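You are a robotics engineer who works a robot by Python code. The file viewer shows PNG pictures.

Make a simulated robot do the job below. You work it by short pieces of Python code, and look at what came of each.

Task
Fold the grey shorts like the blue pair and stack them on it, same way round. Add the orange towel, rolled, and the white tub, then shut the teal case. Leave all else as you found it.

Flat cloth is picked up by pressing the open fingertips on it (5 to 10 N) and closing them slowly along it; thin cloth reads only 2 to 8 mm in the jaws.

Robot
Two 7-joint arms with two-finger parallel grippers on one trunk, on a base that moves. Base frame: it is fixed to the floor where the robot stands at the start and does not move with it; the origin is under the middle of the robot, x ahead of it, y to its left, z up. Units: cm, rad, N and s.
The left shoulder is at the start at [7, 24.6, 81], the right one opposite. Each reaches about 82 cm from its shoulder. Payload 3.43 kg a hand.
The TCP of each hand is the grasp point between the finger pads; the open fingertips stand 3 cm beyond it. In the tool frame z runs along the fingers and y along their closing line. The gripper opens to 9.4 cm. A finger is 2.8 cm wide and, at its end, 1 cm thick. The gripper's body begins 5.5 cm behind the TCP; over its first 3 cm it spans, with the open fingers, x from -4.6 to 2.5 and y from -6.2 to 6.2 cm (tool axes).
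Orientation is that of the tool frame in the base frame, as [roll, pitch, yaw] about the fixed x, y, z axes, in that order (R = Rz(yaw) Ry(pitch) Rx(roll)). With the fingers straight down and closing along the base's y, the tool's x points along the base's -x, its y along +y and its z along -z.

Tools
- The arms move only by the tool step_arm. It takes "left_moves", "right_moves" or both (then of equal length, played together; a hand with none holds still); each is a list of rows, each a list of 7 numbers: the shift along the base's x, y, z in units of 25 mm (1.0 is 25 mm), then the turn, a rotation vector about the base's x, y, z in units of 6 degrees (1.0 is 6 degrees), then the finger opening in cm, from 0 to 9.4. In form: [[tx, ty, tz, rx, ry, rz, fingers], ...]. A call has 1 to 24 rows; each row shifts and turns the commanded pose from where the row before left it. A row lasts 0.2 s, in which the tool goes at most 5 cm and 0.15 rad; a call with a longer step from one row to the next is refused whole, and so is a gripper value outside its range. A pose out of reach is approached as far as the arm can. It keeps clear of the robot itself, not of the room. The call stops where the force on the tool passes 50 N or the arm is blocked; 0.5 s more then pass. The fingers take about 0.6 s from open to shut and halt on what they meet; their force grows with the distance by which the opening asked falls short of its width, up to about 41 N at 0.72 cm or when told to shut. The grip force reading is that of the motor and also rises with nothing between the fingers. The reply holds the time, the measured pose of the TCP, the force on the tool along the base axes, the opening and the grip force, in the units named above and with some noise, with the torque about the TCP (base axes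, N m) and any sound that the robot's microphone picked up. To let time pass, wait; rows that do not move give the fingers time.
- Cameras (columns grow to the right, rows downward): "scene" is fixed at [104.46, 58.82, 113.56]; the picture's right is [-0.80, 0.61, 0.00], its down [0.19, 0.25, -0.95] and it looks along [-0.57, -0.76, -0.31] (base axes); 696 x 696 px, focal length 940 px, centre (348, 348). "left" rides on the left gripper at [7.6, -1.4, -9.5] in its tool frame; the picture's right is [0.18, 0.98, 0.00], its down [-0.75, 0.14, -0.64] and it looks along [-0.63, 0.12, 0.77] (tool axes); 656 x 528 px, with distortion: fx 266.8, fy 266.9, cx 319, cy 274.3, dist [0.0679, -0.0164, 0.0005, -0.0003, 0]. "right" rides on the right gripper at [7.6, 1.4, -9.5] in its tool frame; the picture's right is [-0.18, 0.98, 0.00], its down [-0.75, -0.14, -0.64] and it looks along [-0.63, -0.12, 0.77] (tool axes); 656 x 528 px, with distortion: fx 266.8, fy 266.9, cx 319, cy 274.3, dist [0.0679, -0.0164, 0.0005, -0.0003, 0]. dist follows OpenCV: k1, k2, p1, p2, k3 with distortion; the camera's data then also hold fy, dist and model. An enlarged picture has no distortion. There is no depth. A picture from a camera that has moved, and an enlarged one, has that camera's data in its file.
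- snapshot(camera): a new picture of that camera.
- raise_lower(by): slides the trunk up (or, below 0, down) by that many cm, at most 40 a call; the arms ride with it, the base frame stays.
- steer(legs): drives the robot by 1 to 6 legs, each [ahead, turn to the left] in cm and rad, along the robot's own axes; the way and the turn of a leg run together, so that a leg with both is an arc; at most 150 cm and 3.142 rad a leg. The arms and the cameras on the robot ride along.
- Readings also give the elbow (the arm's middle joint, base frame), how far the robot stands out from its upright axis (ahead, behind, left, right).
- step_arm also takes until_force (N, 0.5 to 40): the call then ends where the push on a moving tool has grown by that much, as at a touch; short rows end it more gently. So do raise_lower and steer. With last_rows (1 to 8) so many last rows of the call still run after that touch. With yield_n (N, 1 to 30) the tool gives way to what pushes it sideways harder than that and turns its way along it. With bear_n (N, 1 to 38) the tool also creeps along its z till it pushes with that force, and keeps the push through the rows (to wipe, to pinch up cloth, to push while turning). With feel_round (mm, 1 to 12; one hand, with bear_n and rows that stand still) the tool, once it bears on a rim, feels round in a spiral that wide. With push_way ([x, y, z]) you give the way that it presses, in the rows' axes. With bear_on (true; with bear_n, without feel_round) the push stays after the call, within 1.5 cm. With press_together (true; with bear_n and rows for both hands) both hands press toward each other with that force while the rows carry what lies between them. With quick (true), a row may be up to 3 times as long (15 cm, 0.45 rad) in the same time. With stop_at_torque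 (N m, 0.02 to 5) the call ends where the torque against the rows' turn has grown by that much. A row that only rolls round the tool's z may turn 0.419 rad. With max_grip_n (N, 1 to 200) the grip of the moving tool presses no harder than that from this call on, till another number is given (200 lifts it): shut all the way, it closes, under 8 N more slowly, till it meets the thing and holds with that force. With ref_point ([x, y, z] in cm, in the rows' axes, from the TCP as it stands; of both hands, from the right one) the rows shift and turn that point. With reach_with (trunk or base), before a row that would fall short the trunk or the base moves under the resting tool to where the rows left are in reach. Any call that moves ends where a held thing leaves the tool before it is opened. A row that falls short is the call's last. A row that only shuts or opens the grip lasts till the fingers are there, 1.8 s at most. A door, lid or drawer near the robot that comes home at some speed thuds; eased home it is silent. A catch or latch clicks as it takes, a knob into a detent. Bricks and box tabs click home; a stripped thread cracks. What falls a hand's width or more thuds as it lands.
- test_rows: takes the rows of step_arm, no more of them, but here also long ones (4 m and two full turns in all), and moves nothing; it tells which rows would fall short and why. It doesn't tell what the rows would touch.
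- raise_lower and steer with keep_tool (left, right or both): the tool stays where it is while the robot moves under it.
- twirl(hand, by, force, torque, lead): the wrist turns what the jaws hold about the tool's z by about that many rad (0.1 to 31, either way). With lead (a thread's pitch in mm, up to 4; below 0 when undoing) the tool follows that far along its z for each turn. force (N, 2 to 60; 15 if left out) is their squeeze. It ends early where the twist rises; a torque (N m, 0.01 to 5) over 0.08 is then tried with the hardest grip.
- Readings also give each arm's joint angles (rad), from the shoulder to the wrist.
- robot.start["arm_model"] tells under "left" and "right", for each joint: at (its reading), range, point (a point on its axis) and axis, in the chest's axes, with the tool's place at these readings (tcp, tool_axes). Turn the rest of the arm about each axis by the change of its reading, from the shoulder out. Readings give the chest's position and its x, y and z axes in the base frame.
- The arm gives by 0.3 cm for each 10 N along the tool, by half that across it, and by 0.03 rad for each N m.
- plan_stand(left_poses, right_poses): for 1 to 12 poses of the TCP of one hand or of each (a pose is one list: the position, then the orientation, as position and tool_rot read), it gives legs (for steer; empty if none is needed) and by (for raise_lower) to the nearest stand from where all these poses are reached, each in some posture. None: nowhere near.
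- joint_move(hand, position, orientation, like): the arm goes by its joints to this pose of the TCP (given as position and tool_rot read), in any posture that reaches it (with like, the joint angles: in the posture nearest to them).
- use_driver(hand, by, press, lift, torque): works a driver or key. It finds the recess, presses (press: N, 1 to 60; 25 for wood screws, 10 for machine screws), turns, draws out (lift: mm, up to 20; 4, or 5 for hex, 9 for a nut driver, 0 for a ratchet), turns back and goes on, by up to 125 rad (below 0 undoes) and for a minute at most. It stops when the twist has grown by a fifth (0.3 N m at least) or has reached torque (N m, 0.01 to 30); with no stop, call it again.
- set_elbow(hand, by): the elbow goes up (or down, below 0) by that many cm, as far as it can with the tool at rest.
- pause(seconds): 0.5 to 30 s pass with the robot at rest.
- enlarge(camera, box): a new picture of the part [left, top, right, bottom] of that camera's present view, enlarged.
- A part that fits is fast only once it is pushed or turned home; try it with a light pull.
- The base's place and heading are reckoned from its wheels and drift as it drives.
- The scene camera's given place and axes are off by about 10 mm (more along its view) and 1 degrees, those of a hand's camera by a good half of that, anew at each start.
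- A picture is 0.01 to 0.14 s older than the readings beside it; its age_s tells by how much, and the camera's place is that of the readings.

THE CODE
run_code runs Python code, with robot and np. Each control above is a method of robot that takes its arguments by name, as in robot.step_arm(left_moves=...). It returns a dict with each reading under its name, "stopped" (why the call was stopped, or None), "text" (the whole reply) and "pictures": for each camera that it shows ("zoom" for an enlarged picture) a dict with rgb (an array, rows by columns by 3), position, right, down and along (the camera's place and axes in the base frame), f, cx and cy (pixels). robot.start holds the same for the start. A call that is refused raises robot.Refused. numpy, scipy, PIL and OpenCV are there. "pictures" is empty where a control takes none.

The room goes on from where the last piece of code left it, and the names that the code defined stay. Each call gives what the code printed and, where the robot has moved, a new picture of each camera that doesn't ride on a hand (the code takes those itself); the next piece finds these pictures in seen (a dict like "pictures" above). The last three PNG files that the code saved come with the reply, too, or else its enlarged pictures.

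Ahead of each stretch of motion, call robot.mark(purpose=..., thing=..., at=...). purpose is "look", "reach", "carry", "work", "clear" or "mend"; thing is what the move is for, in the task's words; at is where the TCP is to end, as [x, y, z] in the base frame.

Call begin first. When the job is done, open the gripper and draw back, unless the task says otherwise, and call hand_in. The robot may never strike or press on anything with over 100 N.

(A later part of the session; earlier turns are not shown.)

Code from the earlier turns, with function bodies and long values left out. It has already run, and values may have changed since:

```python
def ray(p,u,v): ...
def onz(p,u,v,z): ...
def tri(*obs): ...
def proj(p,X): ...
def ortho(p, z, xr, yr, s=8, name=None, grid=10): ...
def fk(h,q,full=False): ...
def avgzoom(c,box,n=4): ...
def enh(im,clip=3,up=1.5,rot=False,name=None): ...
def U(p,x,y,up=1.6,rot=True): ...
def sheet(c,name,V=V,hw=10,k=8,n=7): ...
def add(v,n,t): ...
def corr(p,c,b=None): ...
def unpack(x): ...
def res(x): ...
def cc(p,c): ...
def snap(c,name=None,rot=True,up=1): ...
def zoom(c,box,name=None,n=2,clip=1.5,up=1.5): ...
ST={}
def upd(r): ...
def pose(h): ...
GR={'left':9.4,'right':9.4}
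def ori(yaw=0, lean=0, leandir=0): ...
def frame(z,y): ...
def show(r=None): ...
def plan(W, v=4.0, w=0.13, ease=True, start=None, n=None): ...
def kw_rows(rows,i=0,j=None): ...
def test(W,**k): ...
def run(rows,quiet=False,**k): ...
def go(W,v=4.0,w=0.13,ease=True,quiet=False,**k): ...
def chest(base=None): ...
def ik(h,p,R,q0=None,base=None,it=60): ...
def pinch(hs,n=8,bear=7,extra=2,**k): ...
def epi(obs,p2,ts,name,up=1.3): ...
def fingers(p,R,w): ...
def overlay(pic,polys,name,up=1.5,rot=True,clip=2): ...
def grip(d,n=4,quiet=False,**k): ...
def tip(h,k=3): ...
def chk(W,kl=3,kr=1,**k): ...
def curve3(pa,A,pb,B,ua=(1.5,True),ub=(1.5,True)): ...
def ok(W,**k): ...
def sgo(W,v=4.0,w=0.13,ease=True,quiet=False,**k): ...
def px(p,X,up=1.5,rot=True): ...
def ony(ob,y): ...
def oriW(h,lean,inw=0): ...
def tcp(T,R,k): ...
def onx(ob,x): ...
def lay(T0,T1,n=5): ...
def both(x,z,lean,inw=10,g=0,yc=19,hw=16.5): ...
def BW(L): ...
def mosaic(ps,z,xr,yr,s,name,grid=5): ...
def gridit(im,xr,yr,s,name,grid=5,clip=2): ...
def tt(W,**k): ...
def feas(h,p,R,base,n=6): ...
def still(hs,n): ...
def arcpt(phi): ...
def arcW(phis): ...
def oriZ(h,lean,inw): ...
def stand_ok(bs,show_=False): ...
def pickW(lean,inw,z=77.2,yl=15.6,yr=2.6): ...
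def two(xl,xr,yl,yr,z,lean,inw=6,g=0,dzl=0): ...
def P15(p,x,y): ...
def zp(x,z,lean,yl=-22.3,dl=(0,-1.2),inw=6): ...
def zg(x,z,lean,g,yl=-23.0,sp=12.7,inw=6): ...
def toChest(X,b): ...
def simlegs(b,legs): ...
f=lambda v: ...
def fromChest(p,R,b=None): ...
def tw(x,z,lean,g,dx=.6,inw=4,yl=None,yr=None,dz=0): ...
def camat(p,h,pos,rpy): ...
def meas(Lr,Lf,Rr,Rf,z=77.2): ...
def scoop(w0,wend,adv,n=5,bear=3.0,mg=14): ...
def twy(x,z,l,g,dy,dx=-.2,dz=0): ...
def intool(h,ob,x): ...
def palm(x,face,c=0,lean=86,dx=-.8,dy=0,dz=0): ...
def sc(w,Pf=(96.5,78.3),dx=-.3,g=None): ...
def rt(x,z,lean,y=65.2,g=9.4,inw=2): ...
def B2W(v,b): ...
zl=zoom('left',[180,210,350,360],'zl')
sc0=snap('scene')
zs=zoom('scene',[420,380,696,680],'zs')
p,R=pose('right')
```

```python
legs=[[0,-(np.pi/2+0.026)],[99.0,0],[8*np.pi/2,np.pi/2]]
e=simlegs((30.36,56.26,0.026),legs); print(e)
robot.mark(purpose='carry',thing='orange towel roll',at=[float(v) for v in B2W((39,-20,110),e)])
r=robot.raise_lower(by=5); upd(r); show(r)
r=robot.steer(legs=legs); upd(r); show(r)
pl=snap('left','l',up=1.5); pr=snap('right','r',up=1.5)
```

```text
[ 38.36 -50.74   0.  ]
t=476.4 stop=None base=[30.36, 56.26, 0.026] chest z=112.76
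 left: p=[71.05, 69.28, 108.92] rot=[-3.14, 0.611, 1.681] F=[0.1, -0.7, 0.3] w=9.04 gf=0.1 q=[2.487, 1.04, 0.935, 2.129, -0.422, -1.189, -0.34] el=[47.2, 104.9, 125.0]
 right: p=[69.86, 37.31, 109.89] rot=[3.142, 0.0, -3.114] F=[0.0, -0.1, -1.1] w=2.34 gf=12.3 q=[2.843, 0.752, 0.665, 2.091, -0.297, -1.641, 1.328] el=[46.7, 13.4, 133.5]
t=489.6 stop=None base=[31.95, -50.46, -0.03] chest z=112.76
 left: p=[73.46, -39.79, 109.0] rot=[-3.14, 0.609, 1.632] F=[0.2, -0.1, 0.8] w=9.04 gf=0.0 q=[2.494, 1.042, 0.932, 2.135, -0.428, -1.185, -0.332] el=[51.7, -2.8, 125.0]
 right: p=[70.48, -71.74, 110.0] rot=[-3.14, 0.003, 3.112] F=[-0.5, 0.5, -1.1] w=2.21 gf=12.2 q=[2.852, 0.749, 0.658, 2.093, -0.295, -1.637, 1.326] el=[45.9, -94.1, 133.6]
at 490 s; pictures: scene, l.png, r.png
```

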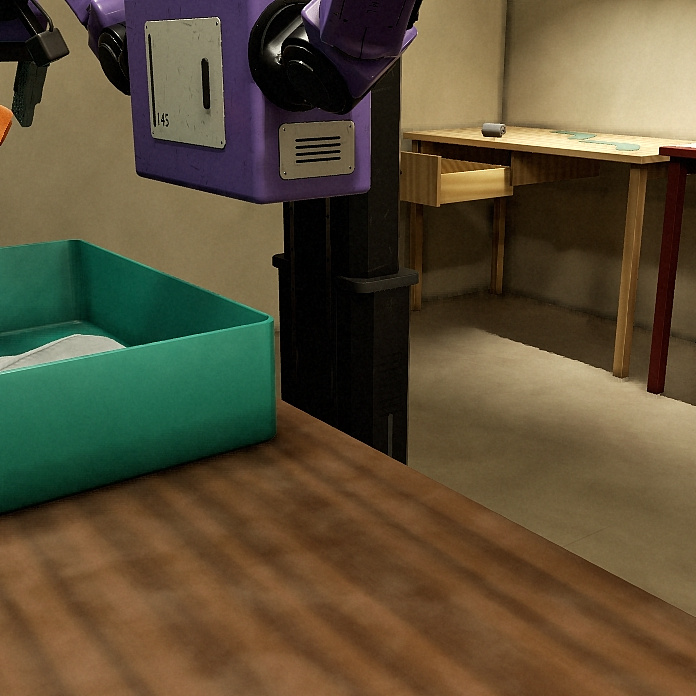

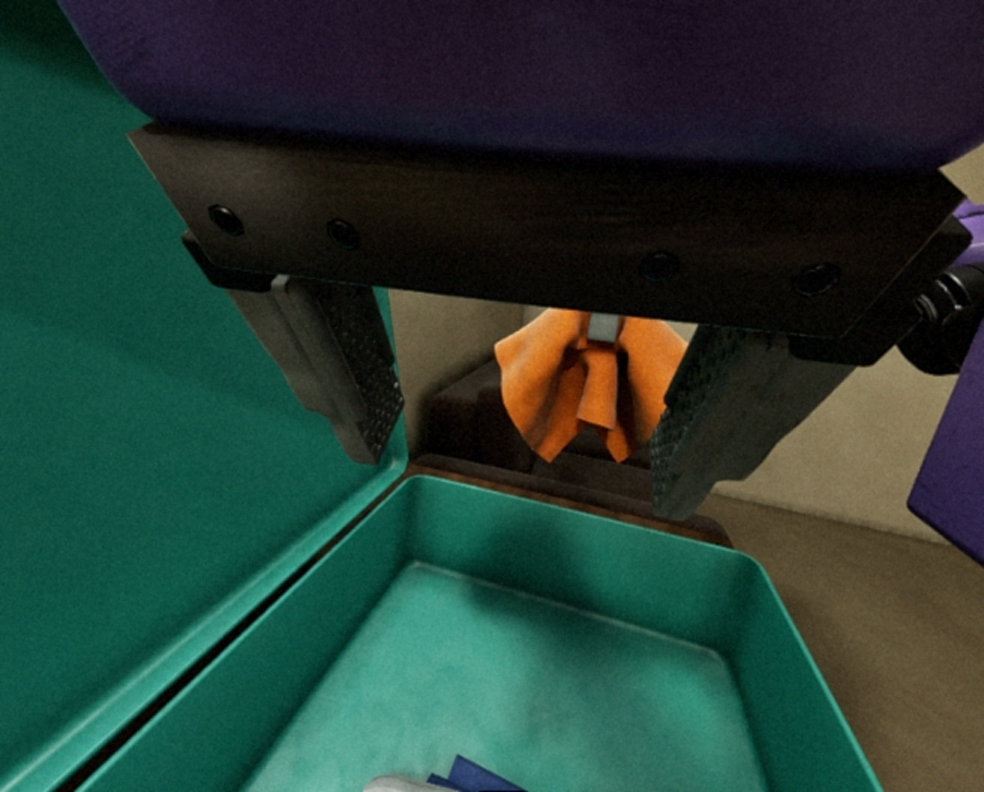

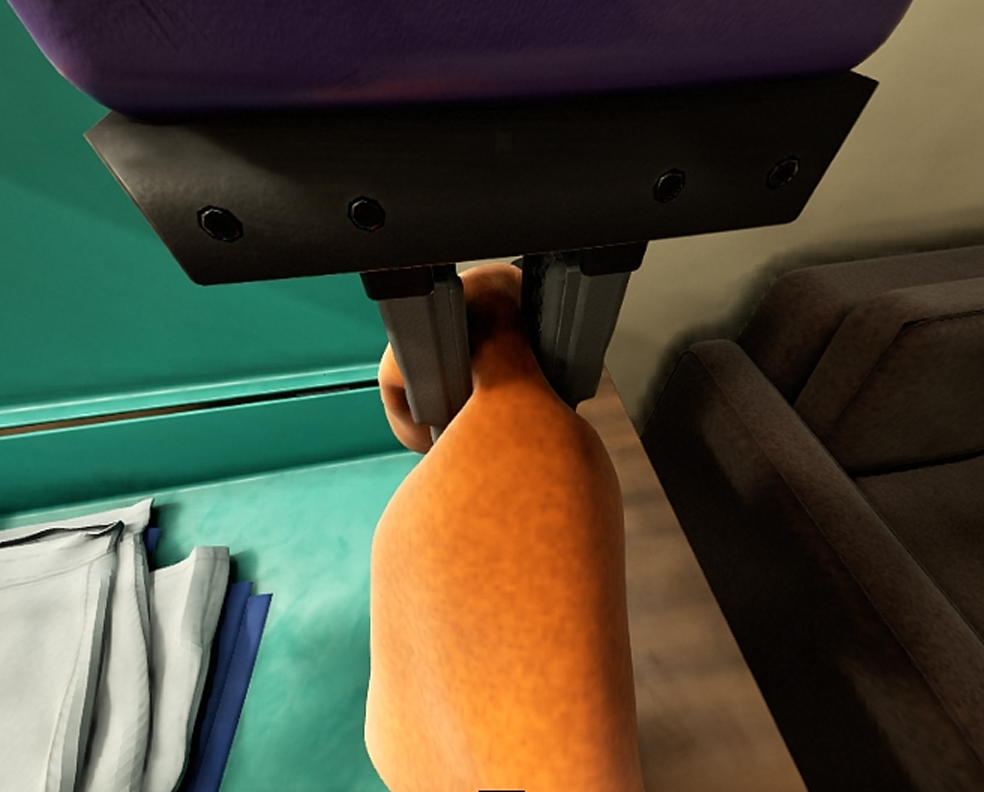

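```python
zl=zoom('left',[180,200,350,350],'zl')
for nm,(x,y),zz in [('rim far right',(412,476),88),('rim near right',(756,556),88),('rim mid',(590,514),88),('floor far right',(415,563),76.2),('floor near right',(724,656),76.2),('near rim',(878,780),88),('blue corner',(458,755),77)]:
    print(nm,np.round(onz(*U(pl,x,y,1.5),zz),1))
for nm,(x,y),zz in [('blue c',(272,594),77),('blue n',(216,790),77),('grey',(229,547),79),('table edge',(602,365),76),('table edge2',(800,785),76)]:
    print(nm,np.round(onz(*U(pr,x,y,1.5),zz),1))
print(tri(U(pl,458,755,1.5),U(pr,272,594,1.5)))
mosaic([pl],88,(50,100),(-78,-40),16,'m1',grid=2)
```

```text
rim far right [ 89.  -68.6  88. ]
rim near right [ 52.5 -68.3  88. ]
rim mid [ 68.4 -68.8  88. ]
floor far right [ 88.  -68.8  76.2]
floor near right [ 53.  -67.8  76.2]
near rim [ 53.  -49.8  88. ]
blue corner [ 76.3 -51.   77. ]
blue c [ 76.5 -51.5  77. ]
blue n [ 64.3 -49.8  77. ]
grey [ 80.9 -48.   79. ]
table edge [ 97.7 -92.6  76. ]
table edge2 [ 55.4 -91.   76. ]
(array([ 76.46, -51.34,  76.56]), [0.15, 0.15])
at 490 s; pictures: zl.png, m1.png
```

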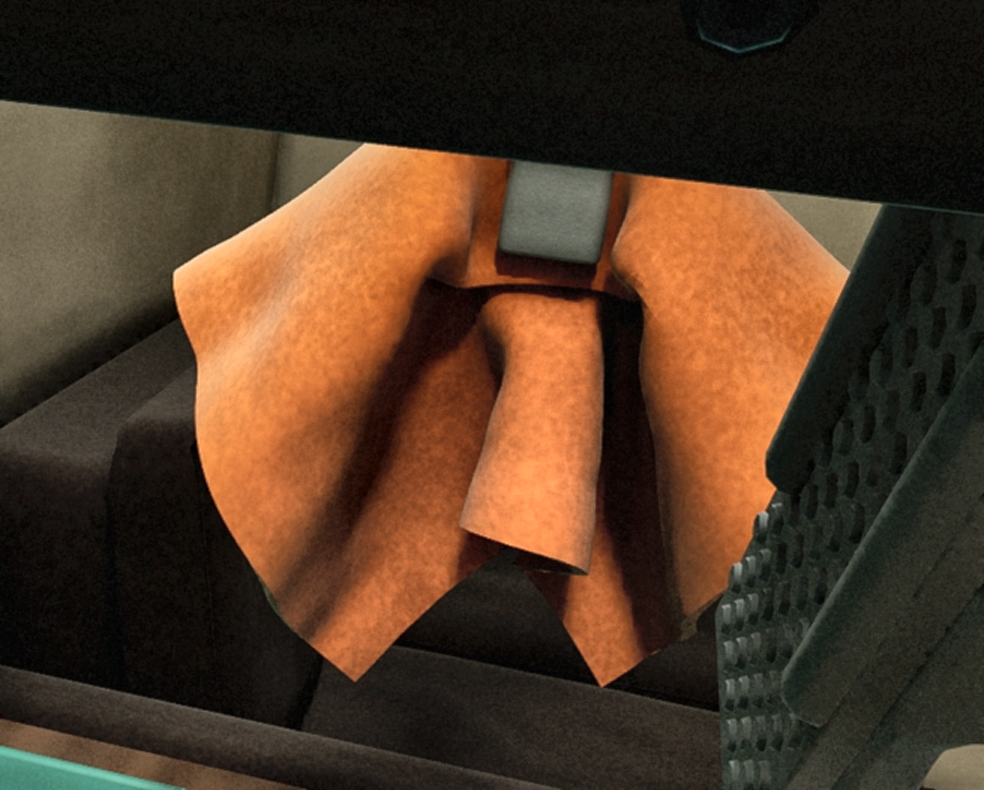

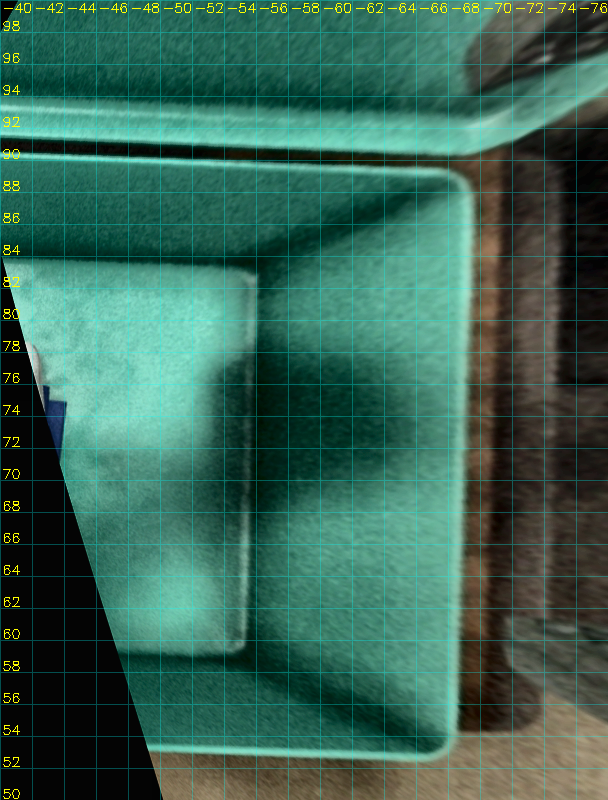

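```python
p,R=pose('right')
for nm,(x,y) in dict(nearL=(366,740),nearL2=(372,550),nearR=(640,780),nearR2=(622,500),farL=(378,375),farbot=(420,452)).items():
    print(nm,[np.round(onz(*U(pr,x,y,1.5),p[2]+dz)-p,1) for dz in (-3,-6,-9,-12)])
for nm,(x,y) in dict(tf=(355,681),tn=(603,686),edge=(200,460),edge2=(280,618),pleat=(462,527),notch=(510,558),top=(175,275)).items():
    print(nm,[np.round(ony(U(zl,x,y,1.5),p[1]+dy)-p,1) for dy in (-4,0,4)])
b=np.array([0.,0.,0.]); sc0=snap('scene'); zs=zoom('scene',[0,0,200,200],'zs')
print(ST['stands out'])
```

```text
nearL [array([-7.3,  4.5, -3. ]), array([-7.2,  5.2, -6. ]), array([-7.1,  5.9, -9. ]), array([ -6.9,   6.7, -12. ])]
nearL2 [array([-3.4,  4.4, -3. ]), array([-2.3,  5.1, -6. ]), array([-1.2,  5.8, -9. ]), array([ -0. ,   6.5, -12. ])]
nearR [array([-9.1, -1. , -3. ]), array([-9.5, -1.7, -6. ]), array([-9.8, -2.3, -9. ]), array([-10.1,  -3. , -12. ])]
nearR2 [array([-3.5, -3.1, -3. ]), array([-2.5, -4.3, -6. ]), array([-1.4, -5.5, -9. ]), array([ -0.3,  -6.7, -12. ])]
farL [array([ 3.2,  4.2, -3. ]), array([ 6. ,  4.8, -6. ]), array([ 8.8,  5.4, -9. ]), array([ 11.6,   6.1, -12. ])]
farbot [array([-0.6,  2.9, -3. ]), array([ 1.3,  3.2, -6. ]), array([ 3.1,  3.5, -9. ]), array([  5. ,   3.8, -12. ])]
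tf [array([  3.8,  -4. , -20.1]), array([  3.6,   0. , -18.2]), array([  3.4,   4. , -16.3])]
tn [array([ -4.6,  -4. , -18.5]), array([ -4.1,   0. , -16.7]), array([ -3.6,   4. , -14.9])]
edge [array([ 10.4,  -4. , -12.9]), array([  9.6,   0. , -11.6]), array([  8.8,   4. , -10.3])]
edge2 [array([  6.8,  -4. , -18.3]), array([  6.3,   0. , -16.5]), array([  5.8,   4. , -14.7])]
pleat [array([  1. ,  -4. , -13.7]), array([  1. ,   0. , -12.3]), array([  1. ,   4. , -10.9])]
notch [array([ -0.8,  -4. , -14.5]), array([ -0.6,   0. , -13. ]), array([ -0.4,   4. , -11.6])]
top [array([12. , -4. , -6.4]), array([11. ,  0. , -5.7]), array([10.1,  4. , -4.9])]
[48.0, 27.0, 56.0, 51.0]
at 490 s; pictures: zs.png
```

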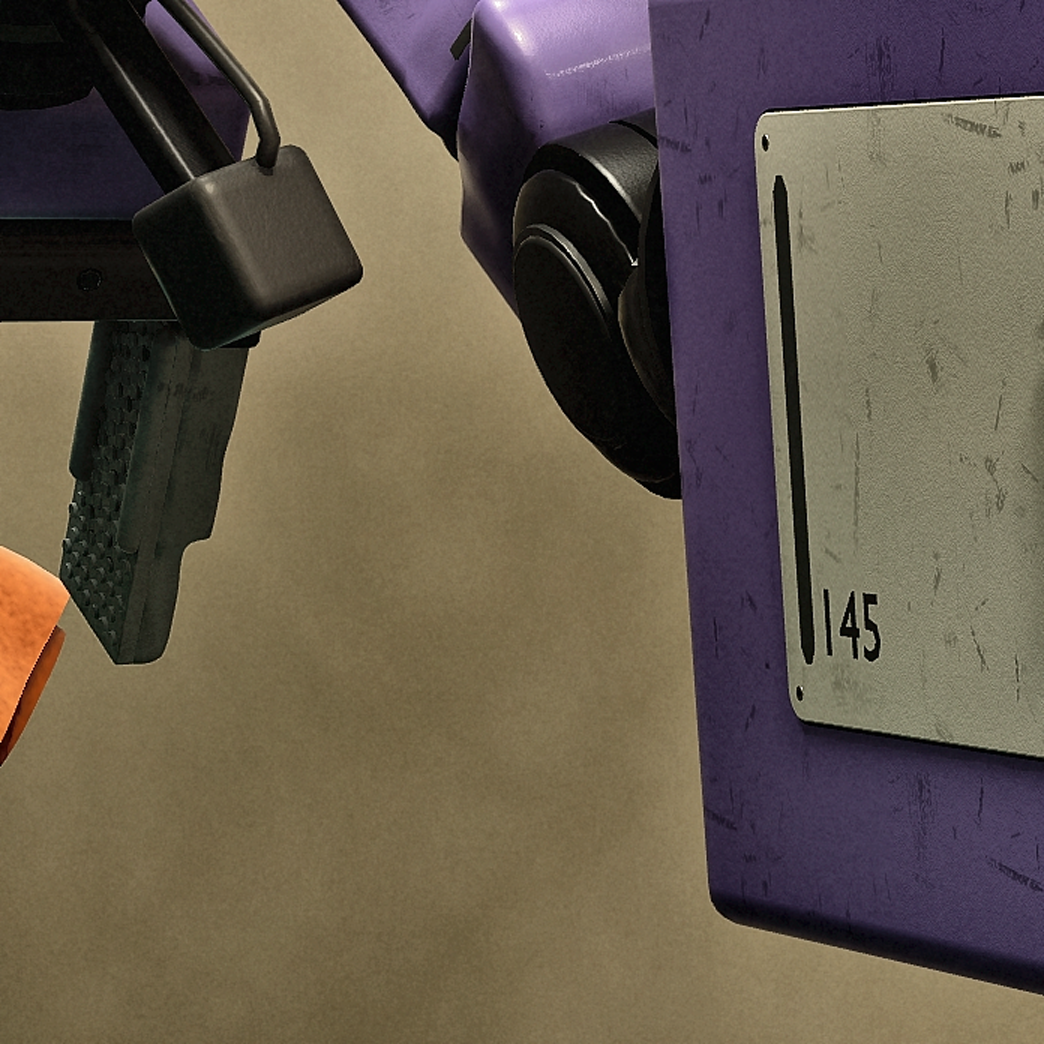

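```python
YW=-1.6
def oR(l): return ori(YW,l,-90+YW)
W={'right':[((70.8,-77,105),oR(0),0.0),((70.9,-76.5,100.6),oR(2),0.0),((71,-73,100.0),oR(5),0.0),((71,-68.8,99.3),oR(9),0.0)]}
robot.mark(purpose='carry',thing='orange towel roll',at=[71,-64,80.5])
r=sgo(W,v=1.6,w=0.07)
pl=snap('left'); pr=snap('right','r',up=1.5); zl=zoom('left',[150,130,380,340],'zl')
```

```text
t=493.7 stop=None base=[31.95, -50.46, -0.03] chest z=112.74
 left: p=[73.5, -39.75, 108.97] rot=[-3.14, 0.609, 1.632] F=[-0.7, -0.2, 1.2] w=9.04 gf=0.2 q=[2.494, 1.04, 0.932, 2.135, -0.426, -1.187, -0.33] el=[51.7, -2.8, 125.0]
 right: p=[71.07, -68.76, 99.29] rot=[-2.986, 0.002, 3.114] F=[-0.1, -0.2, -1.3] w=2.21 gf=12.3 q=[2.492, 0.639, 0.785, 2.154, -0.646, -1.503, 1.553] el=[53.8, -91.6, 131.0]
 >> right joints allow a turn about the tool's z of: [2.443, -5.585]
at 494 s; pictures: scene, r.png, zl.png
```

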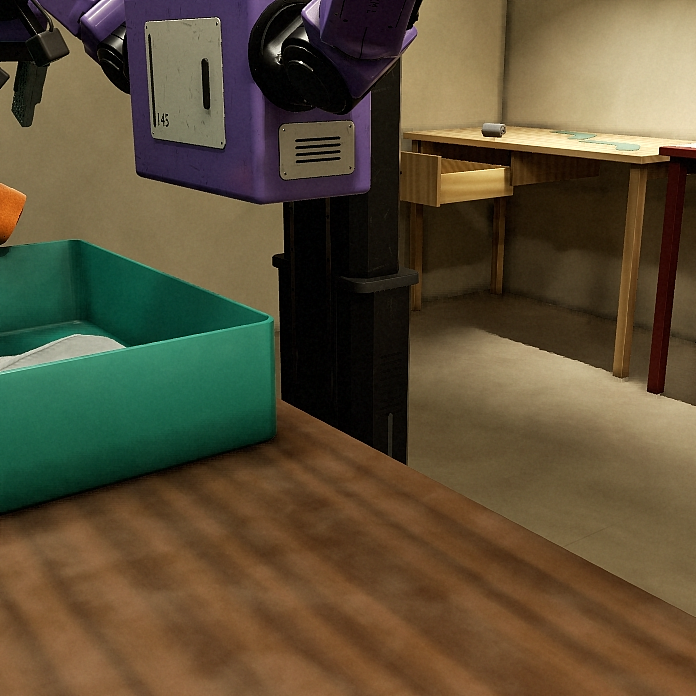

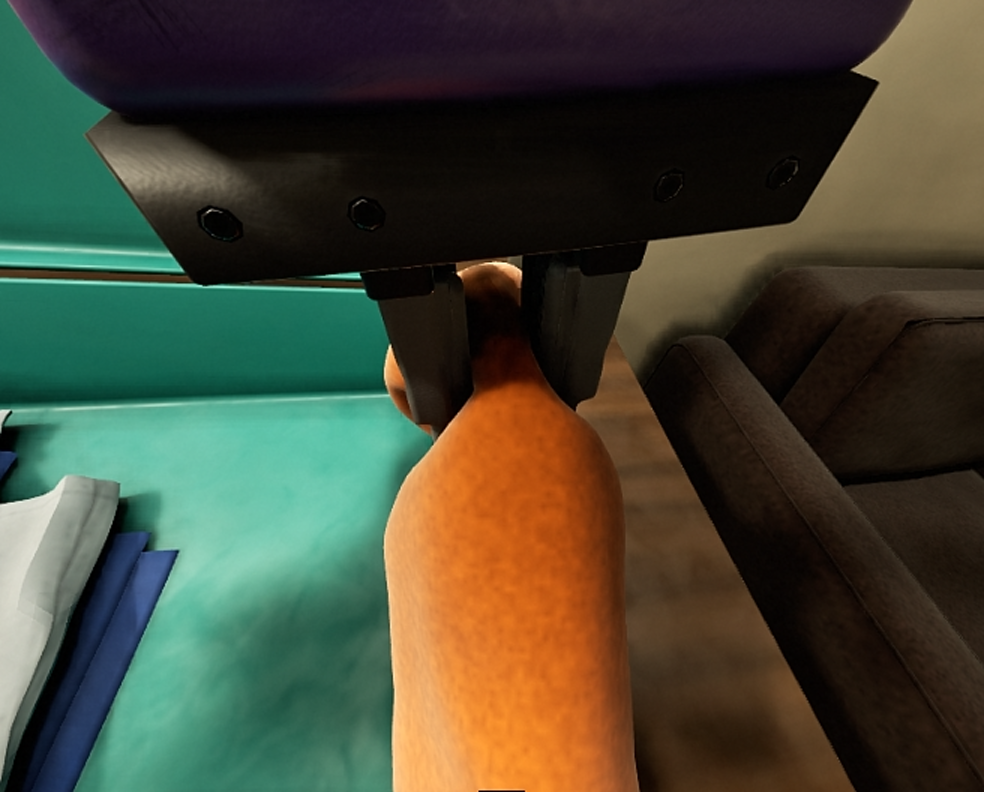

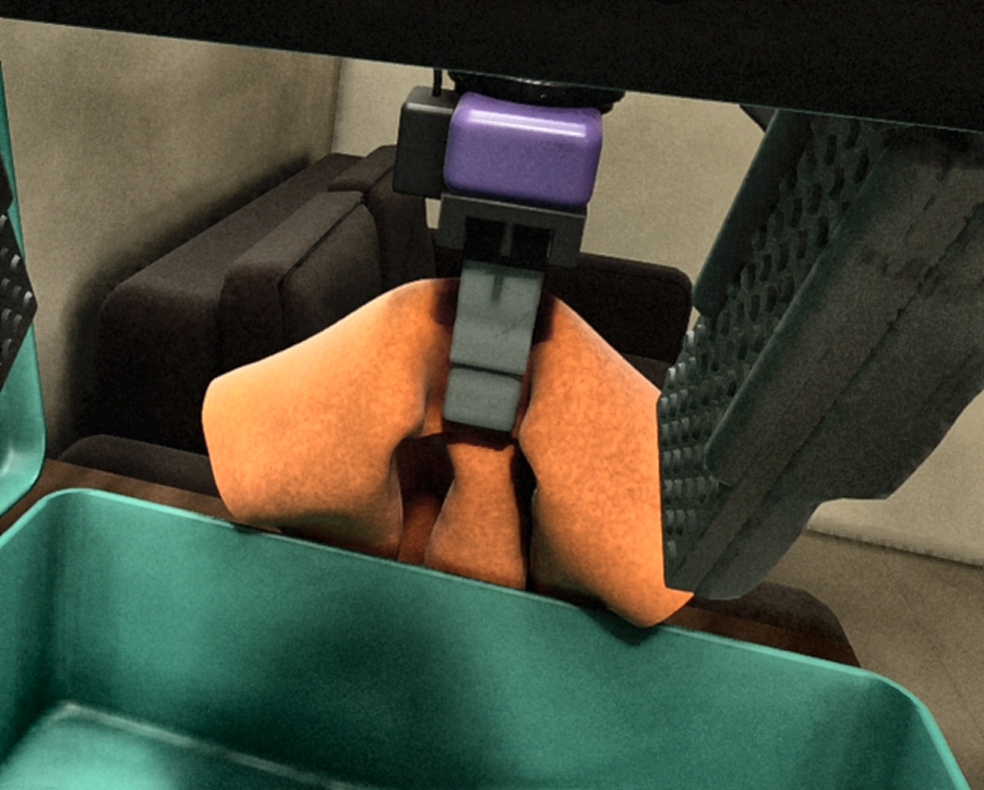

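```python
W={'right':[((71,-67.2,97.0),oR(12),0.0),((71,-65.8,94.0),oR(15),0.0)]}
r=sgo(W,v=1.2,w=0.06)
pl=snap('left'); pr=snap('right','r',up=1.5); zl=zoom('left',[150,110,380,320],'zl')
```

```text
t=496.0 stop=None base=[31.95, -50.46, -0.03] chest z=112.82
 left: p=[73.5, -39.74, 108.96] rot=[-3.14, 0.609, 1.632] F=[-0.8, -0.3, 1.4] w=9.04 gf=0.0 q=[2.494, 1.042, 0.93, 2.135, -0.429, -1.183, -0.332] el=[51.7, -2.8, 125.1]
 right: p=[70.99, -65.74, 94.02] rot=[-2.88, 0.0, 3.11] F=[0.1, 0.1, -0.7] w=2.18 gf=12.1 q=[2.358, 0.415, 0.787, 2.101, -0.735, -1.414, 1.67] el=[58.3, -85.9, 130.7]
 >> right joints allow a turn about the tool's z of: [2.094, -5.585]
at 497 s; pictures: scene, r.png, zl.png
```

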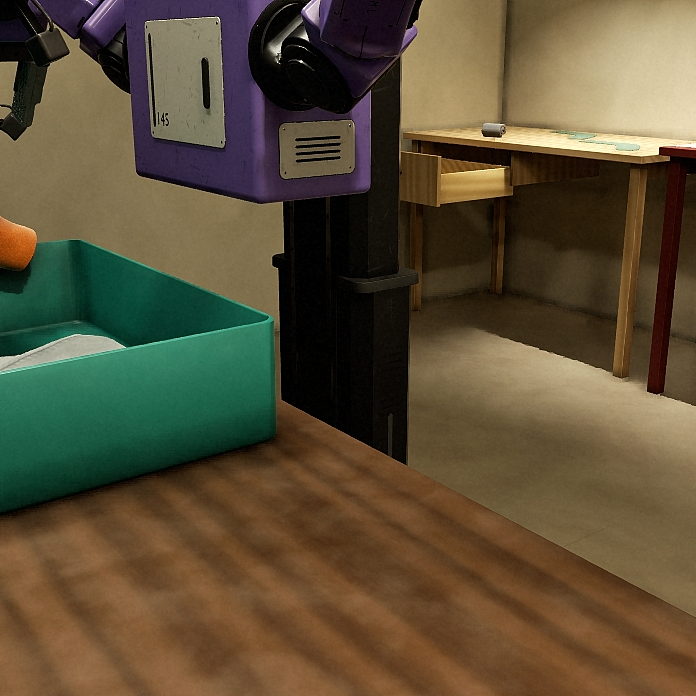

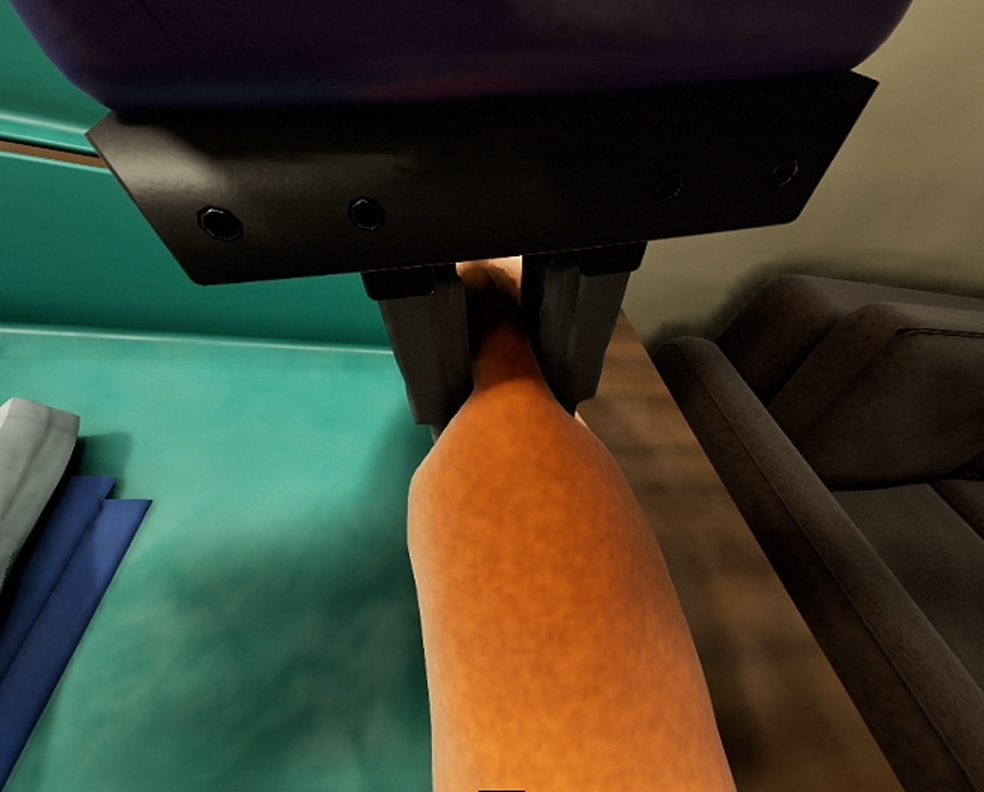

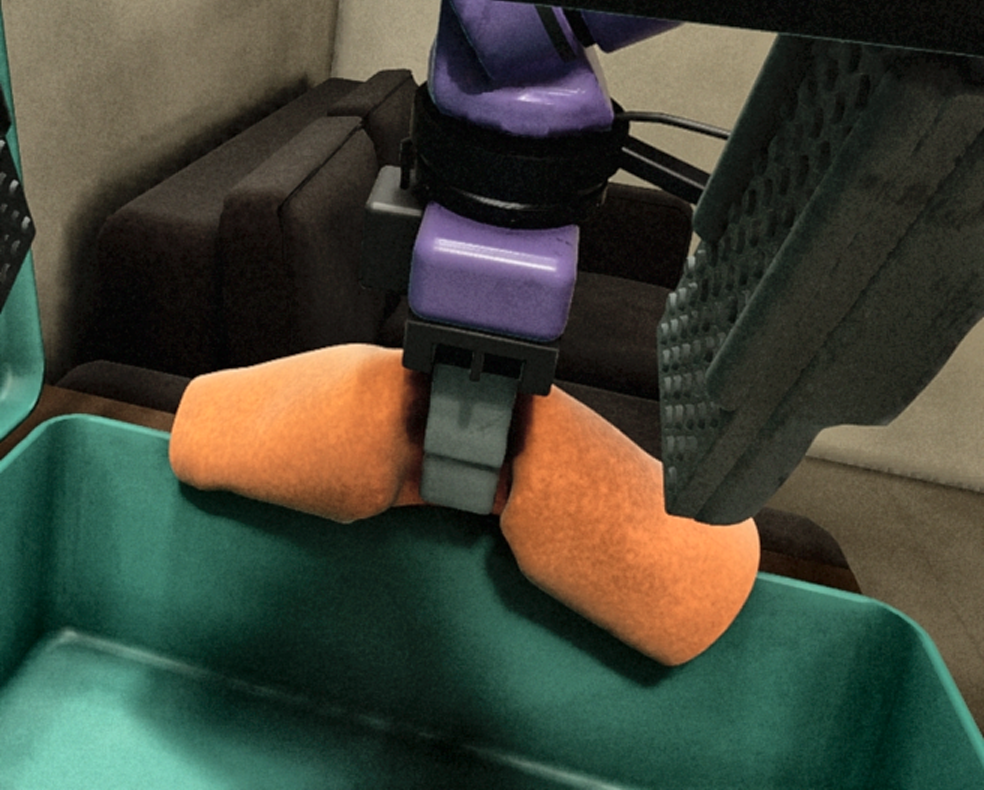

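```python
W={'right':[((71,-64.6,91.5),oR(16),0.0),((71,-64.1,87.5),oR(16),0.0)]}
r=sgo(W,v=1.2,w=0.06)
pl=snap('left'); pr=snap('right','r',up=1.5); zl=zoom('left',[150,90,380,300],'zl')
```

```text
t=498.6 stop=None base=[31.95, -50.46, -0.03] chest z=112.74
 left: p=[73.5, -39.74, 108.97] rot=[-3.14, 0.609, 1.632] F=[-0.6, -0.3, 1.4] w=9.04 gf=0.1 q=[2.494, 1.04, 0.932, 2.135, -0.426, -1.185, -0.33] el=[51.7, -2.8, 125.0]
 right: p=[71.01, -64.16, 87.5] rot=[-2.862, -0.005, 3.119] F=[0.1, 0.9, -1.0] w=2.18 gf=12.1 q=[2.203, 0.288, 0.749, 2.042, -0.878, -1.286, 1.721] el=[61.8, -82.51, 127.7]
 >> right joints allow a turn about the tool's z of: [1.92, -5.585]
at 499 s; pictures: scene, r.png, zl.png
```

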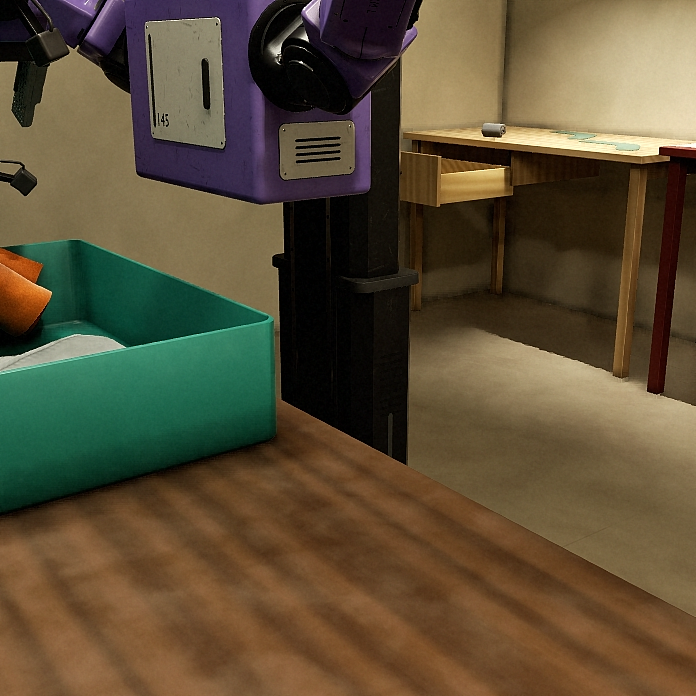

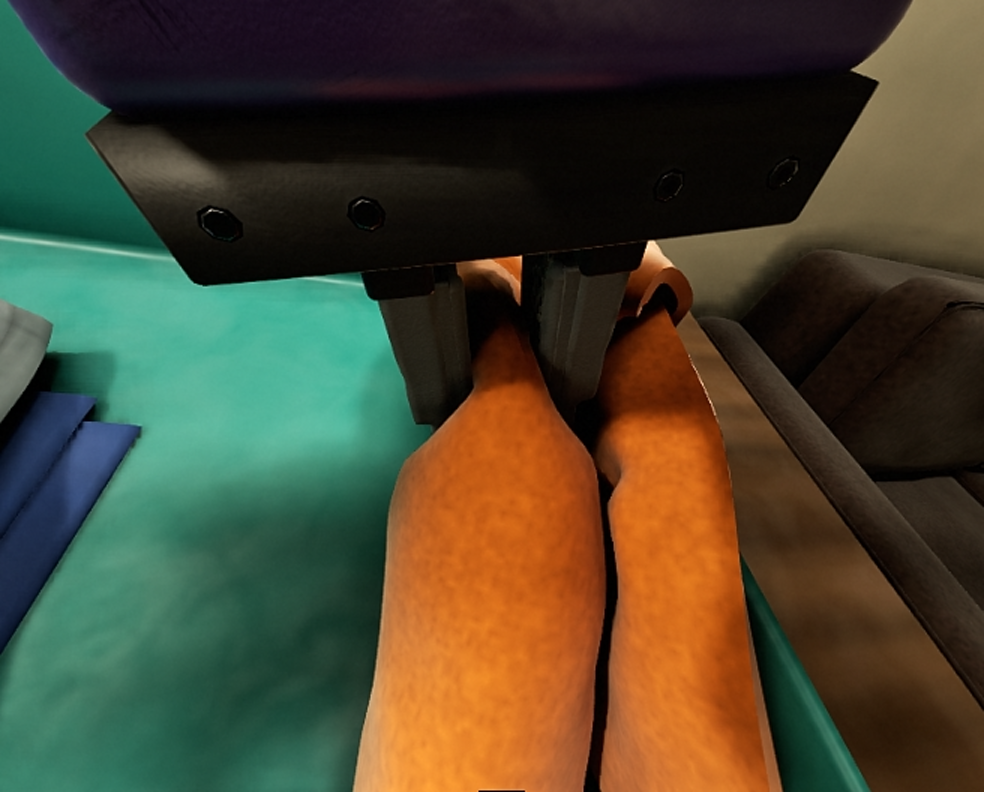

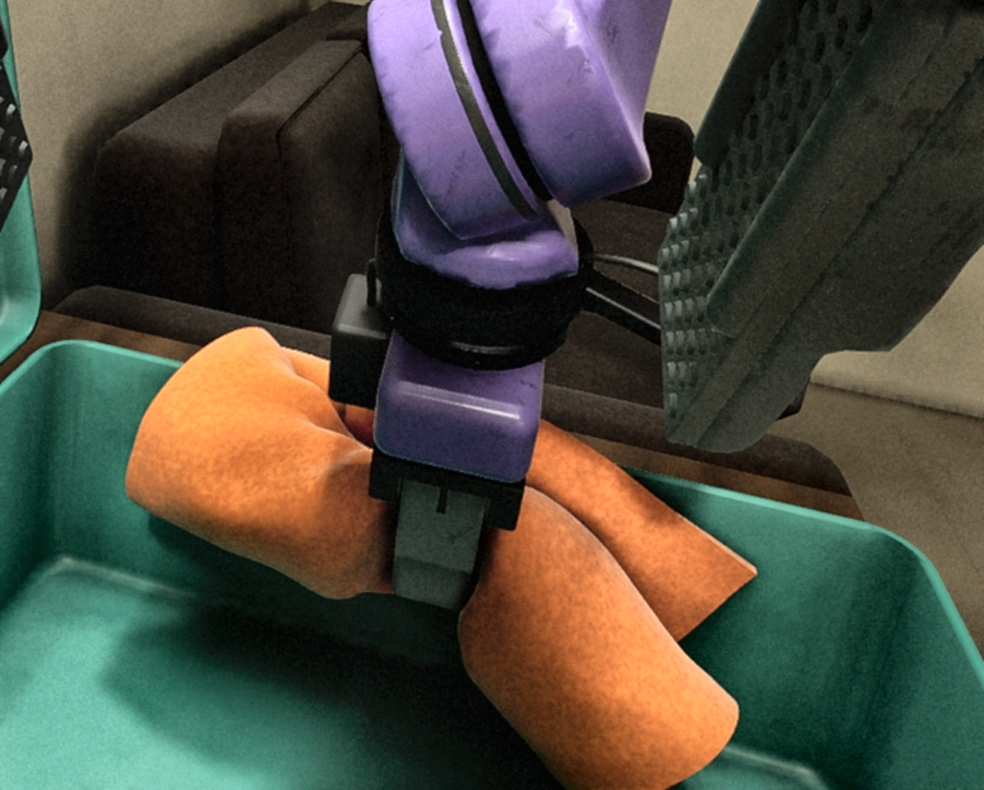

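```python
W={'right':[((71,-63.0,85.5),oR(13),0.0),((71,-62.8,83.5),oR(11),0.0)]}
r=sgo(W,v=1.0,w=0.06)
pl=snap('left'); pr=snap('right','r',up=1.5); zl=zoom('left',[140,50,390,280],'zl')
```

```text
t=500.6 stop=None base=[31.95, -50.46, -0.03] chest z=112.79
 left: p=[73.49, -39.76, 108.97] rot=[-3.14, 0.609, 1.632] F=[-0.9, -0.3, 1.3] w=9.04 gf=0.1 q=[2.494, 1.042, 0.93, 2.135, -0.428, -1.185, -0.332] el=[51.7, -2.8, 125.0]
 right: p=[70.93, -62.84, 83.5] rot=[-2.944, 0.003, 3.11] F=[0.6, 0.0, -0.7] w=2.18 gf=12.0 q=[2.094, 0.281, 0.735, 2.018, -1.021, -1.154, 1.744] el=[63.3, -82.4, 125.1]
 >> right joints allow a turn about the tool's z of: [1.92, -5.061]
at 501 s; pictures: scene, r.png, zl.png
```

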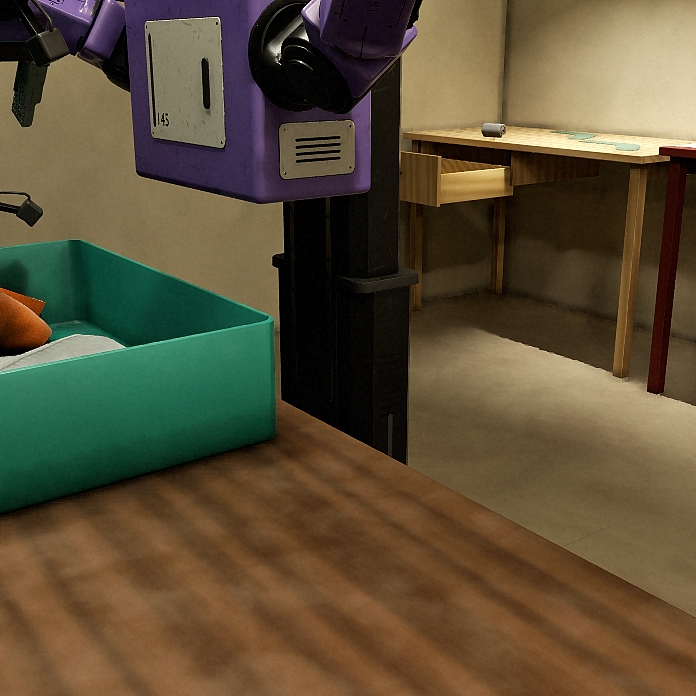

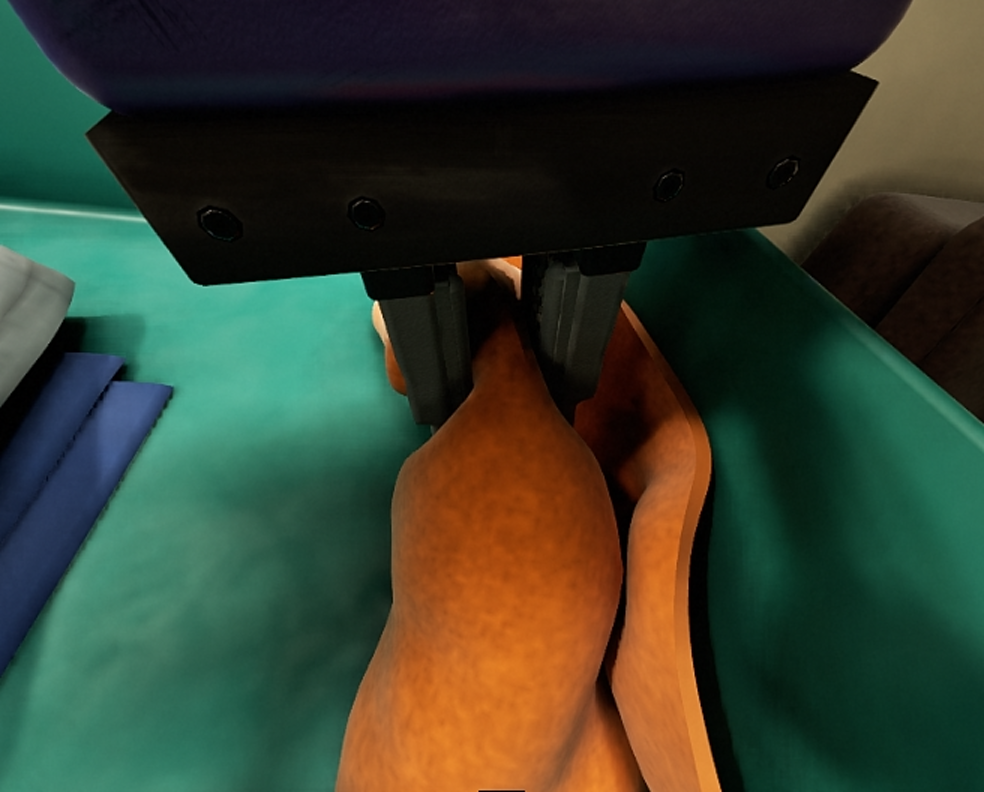

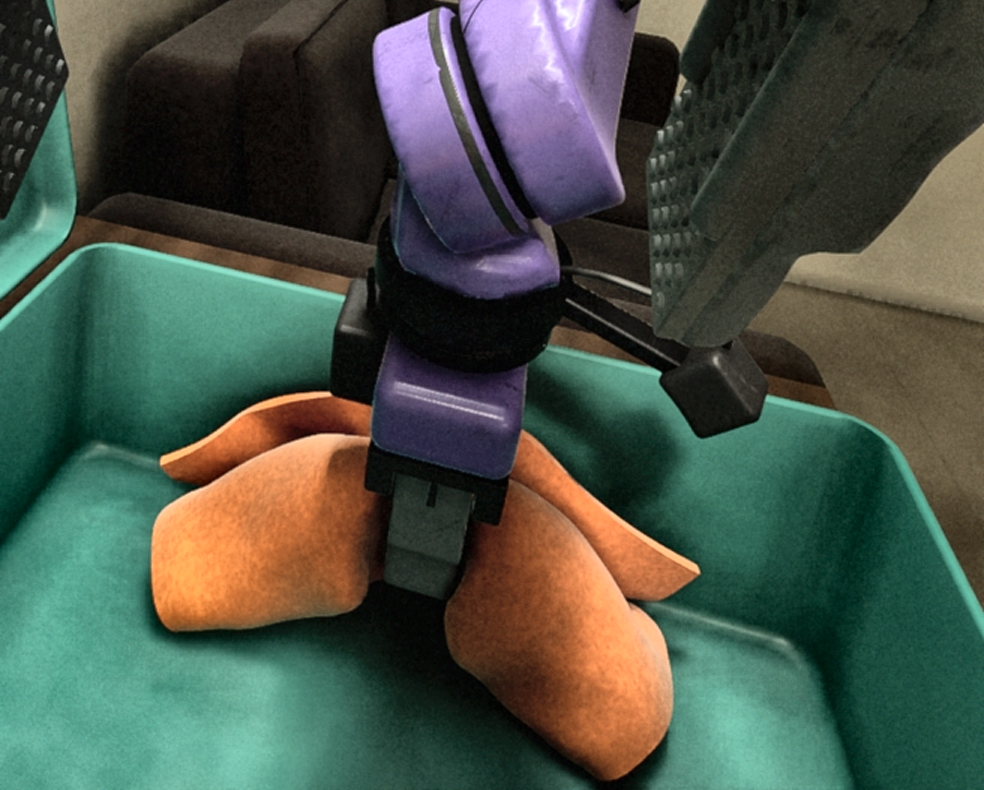

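```python
W={'right':[((71,-62.7,81.8),oR(8),0.0),((71,-63.0,80.3),oR(5),0.0)]}
r=sgo(W,v=0.8,w=0.05)
pl=snap('left'); pr=snap('right','r',up=1.5); zl=zoom('left',[140,40,390,270],'zl')
```

```text
t=502.7 stop=None base=[31.95, -50.46, -0.03] chest z=112.78
 left: p=[73.46, -39.75, 108.98] rot=[-3.14, 0.609, 1.632] F=[-0.5, -0.4, 1.0] w=9.04 gf=0.1 q=[2.494, 1.042, 0.93, 2.135, -0.428, -1.185, -0.332] el=[51.7, -2.8, 125.0]
 right: p=[71.09, -62.96, 80.48] rot=[-3.06, 0.002, 3.112] F=[0.5, -0.4, 5.5] w=2.18 gf=11.7 q=[2.005, 0.358, 0.717, 2.014, -1.168, -1.026, 1.7] el=[63.7, -84.6, 122.5]
 >> right joints allow a turn about the tool's z of: [2.094, -4.887]
at 503 s; pictures: scene, r.png, zl.png
```

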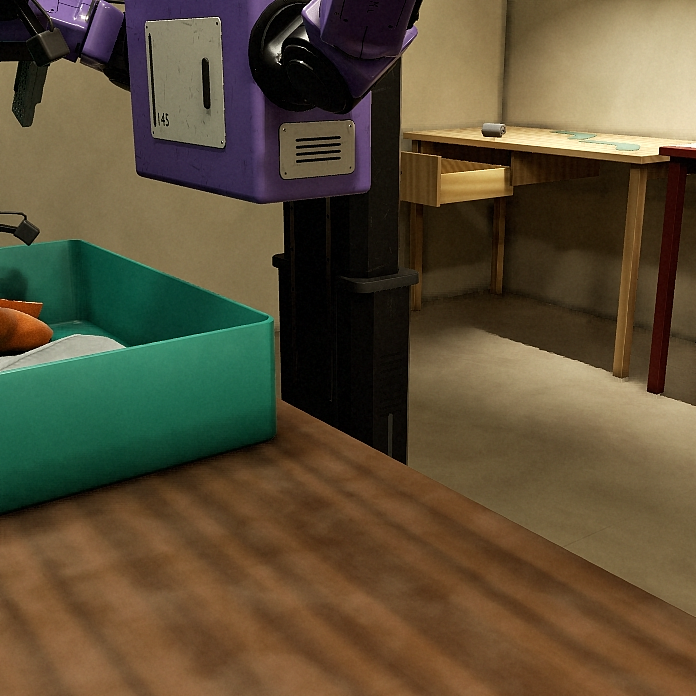

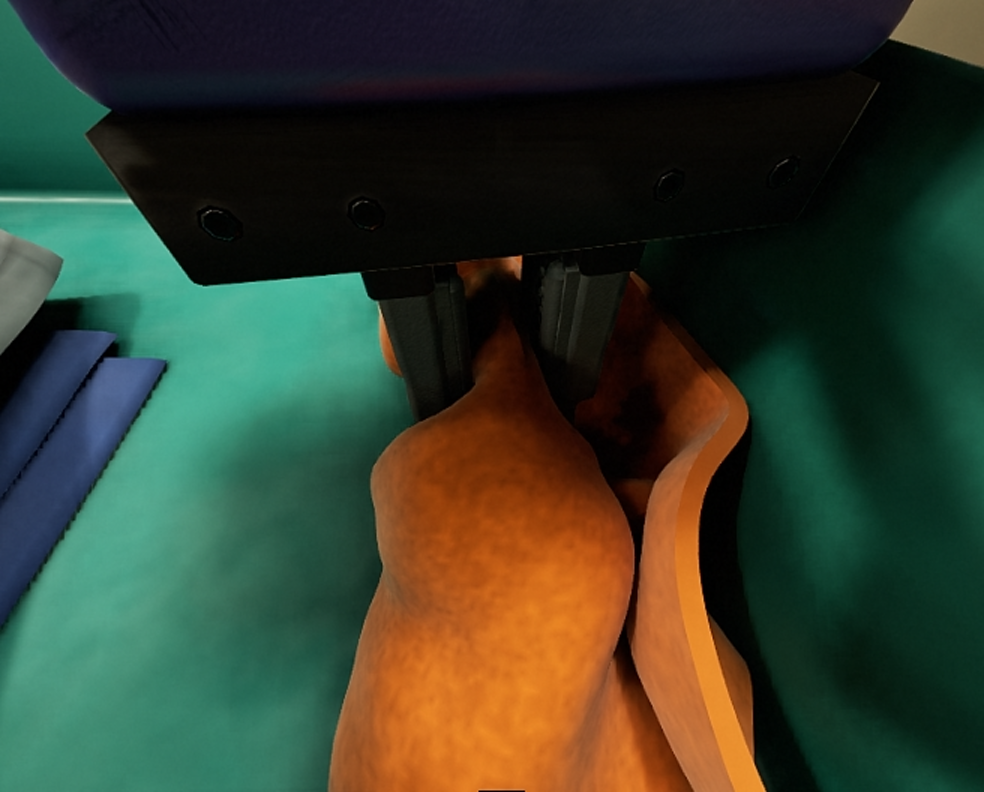

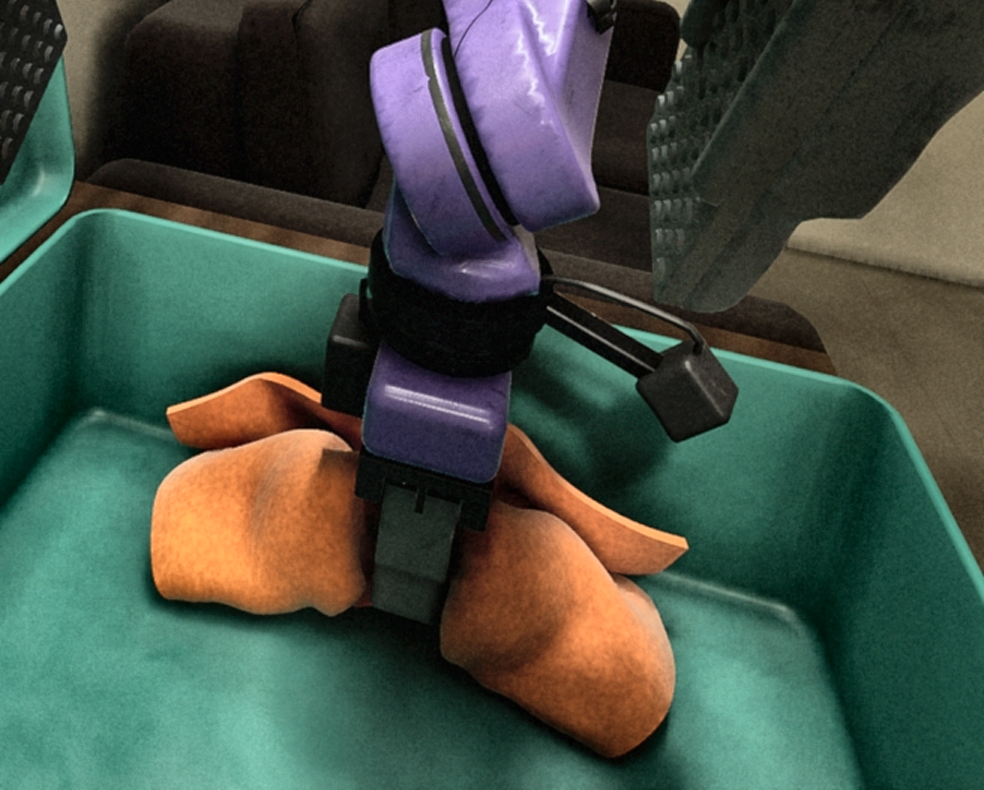

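```python
robot.mark(purpose='clear',thing='orange towel roll',at=[71,-62.5,92])
GR['right']=2.2
W={'right':[((71,-62.95,80.7),oR(5),4.0),((71,-62.7,81.0),oR(5),6.6)]}
r=go(W,v=0.2,w=0.05,max_grip_n=200,quiet=True)
W={'right':[((71,-62.5,84.5),oR(5),6.6),((71,-62,92),oR(3),7.0)]}
r=sgo(W,v=1.8,w=0.05)
pl=snap('left'); pr=snap('right','r',up=1.5); zl=zoom('left',[140,40,390,270],'zl')
```

```text
t=507.3 stop=None base=[31.95, -50.46, -0.03] chest z=112.82
 left: p=[73.5, -39.74, 108.96] rot=[-3.14, 0.611, 1.632] F=[-1.0, 0.0, 1.4] w=9.04 gf=0.1 q=[2.494, 1.042, 0.93, 2.135, -0.429, -1.183, -0.332] el=[51.7, -2.8, 125.0]
 right: p=[70.95, -61.99, 92.0] rot=[-3.087, 0.002, 3.114] F=[0.2, -0.2, -1.0] w=6.86 gf=0.0 q=[2.26, 0.471, 0.841, 2.11, -0.845, -1.223, 1.632] el=[59.4, -87.3, 128.3]
 >> right joints allow a turn about the tool's z of: [2.443, -5.585]
at 507 s; pictures: scene, r.png, zl.png
```

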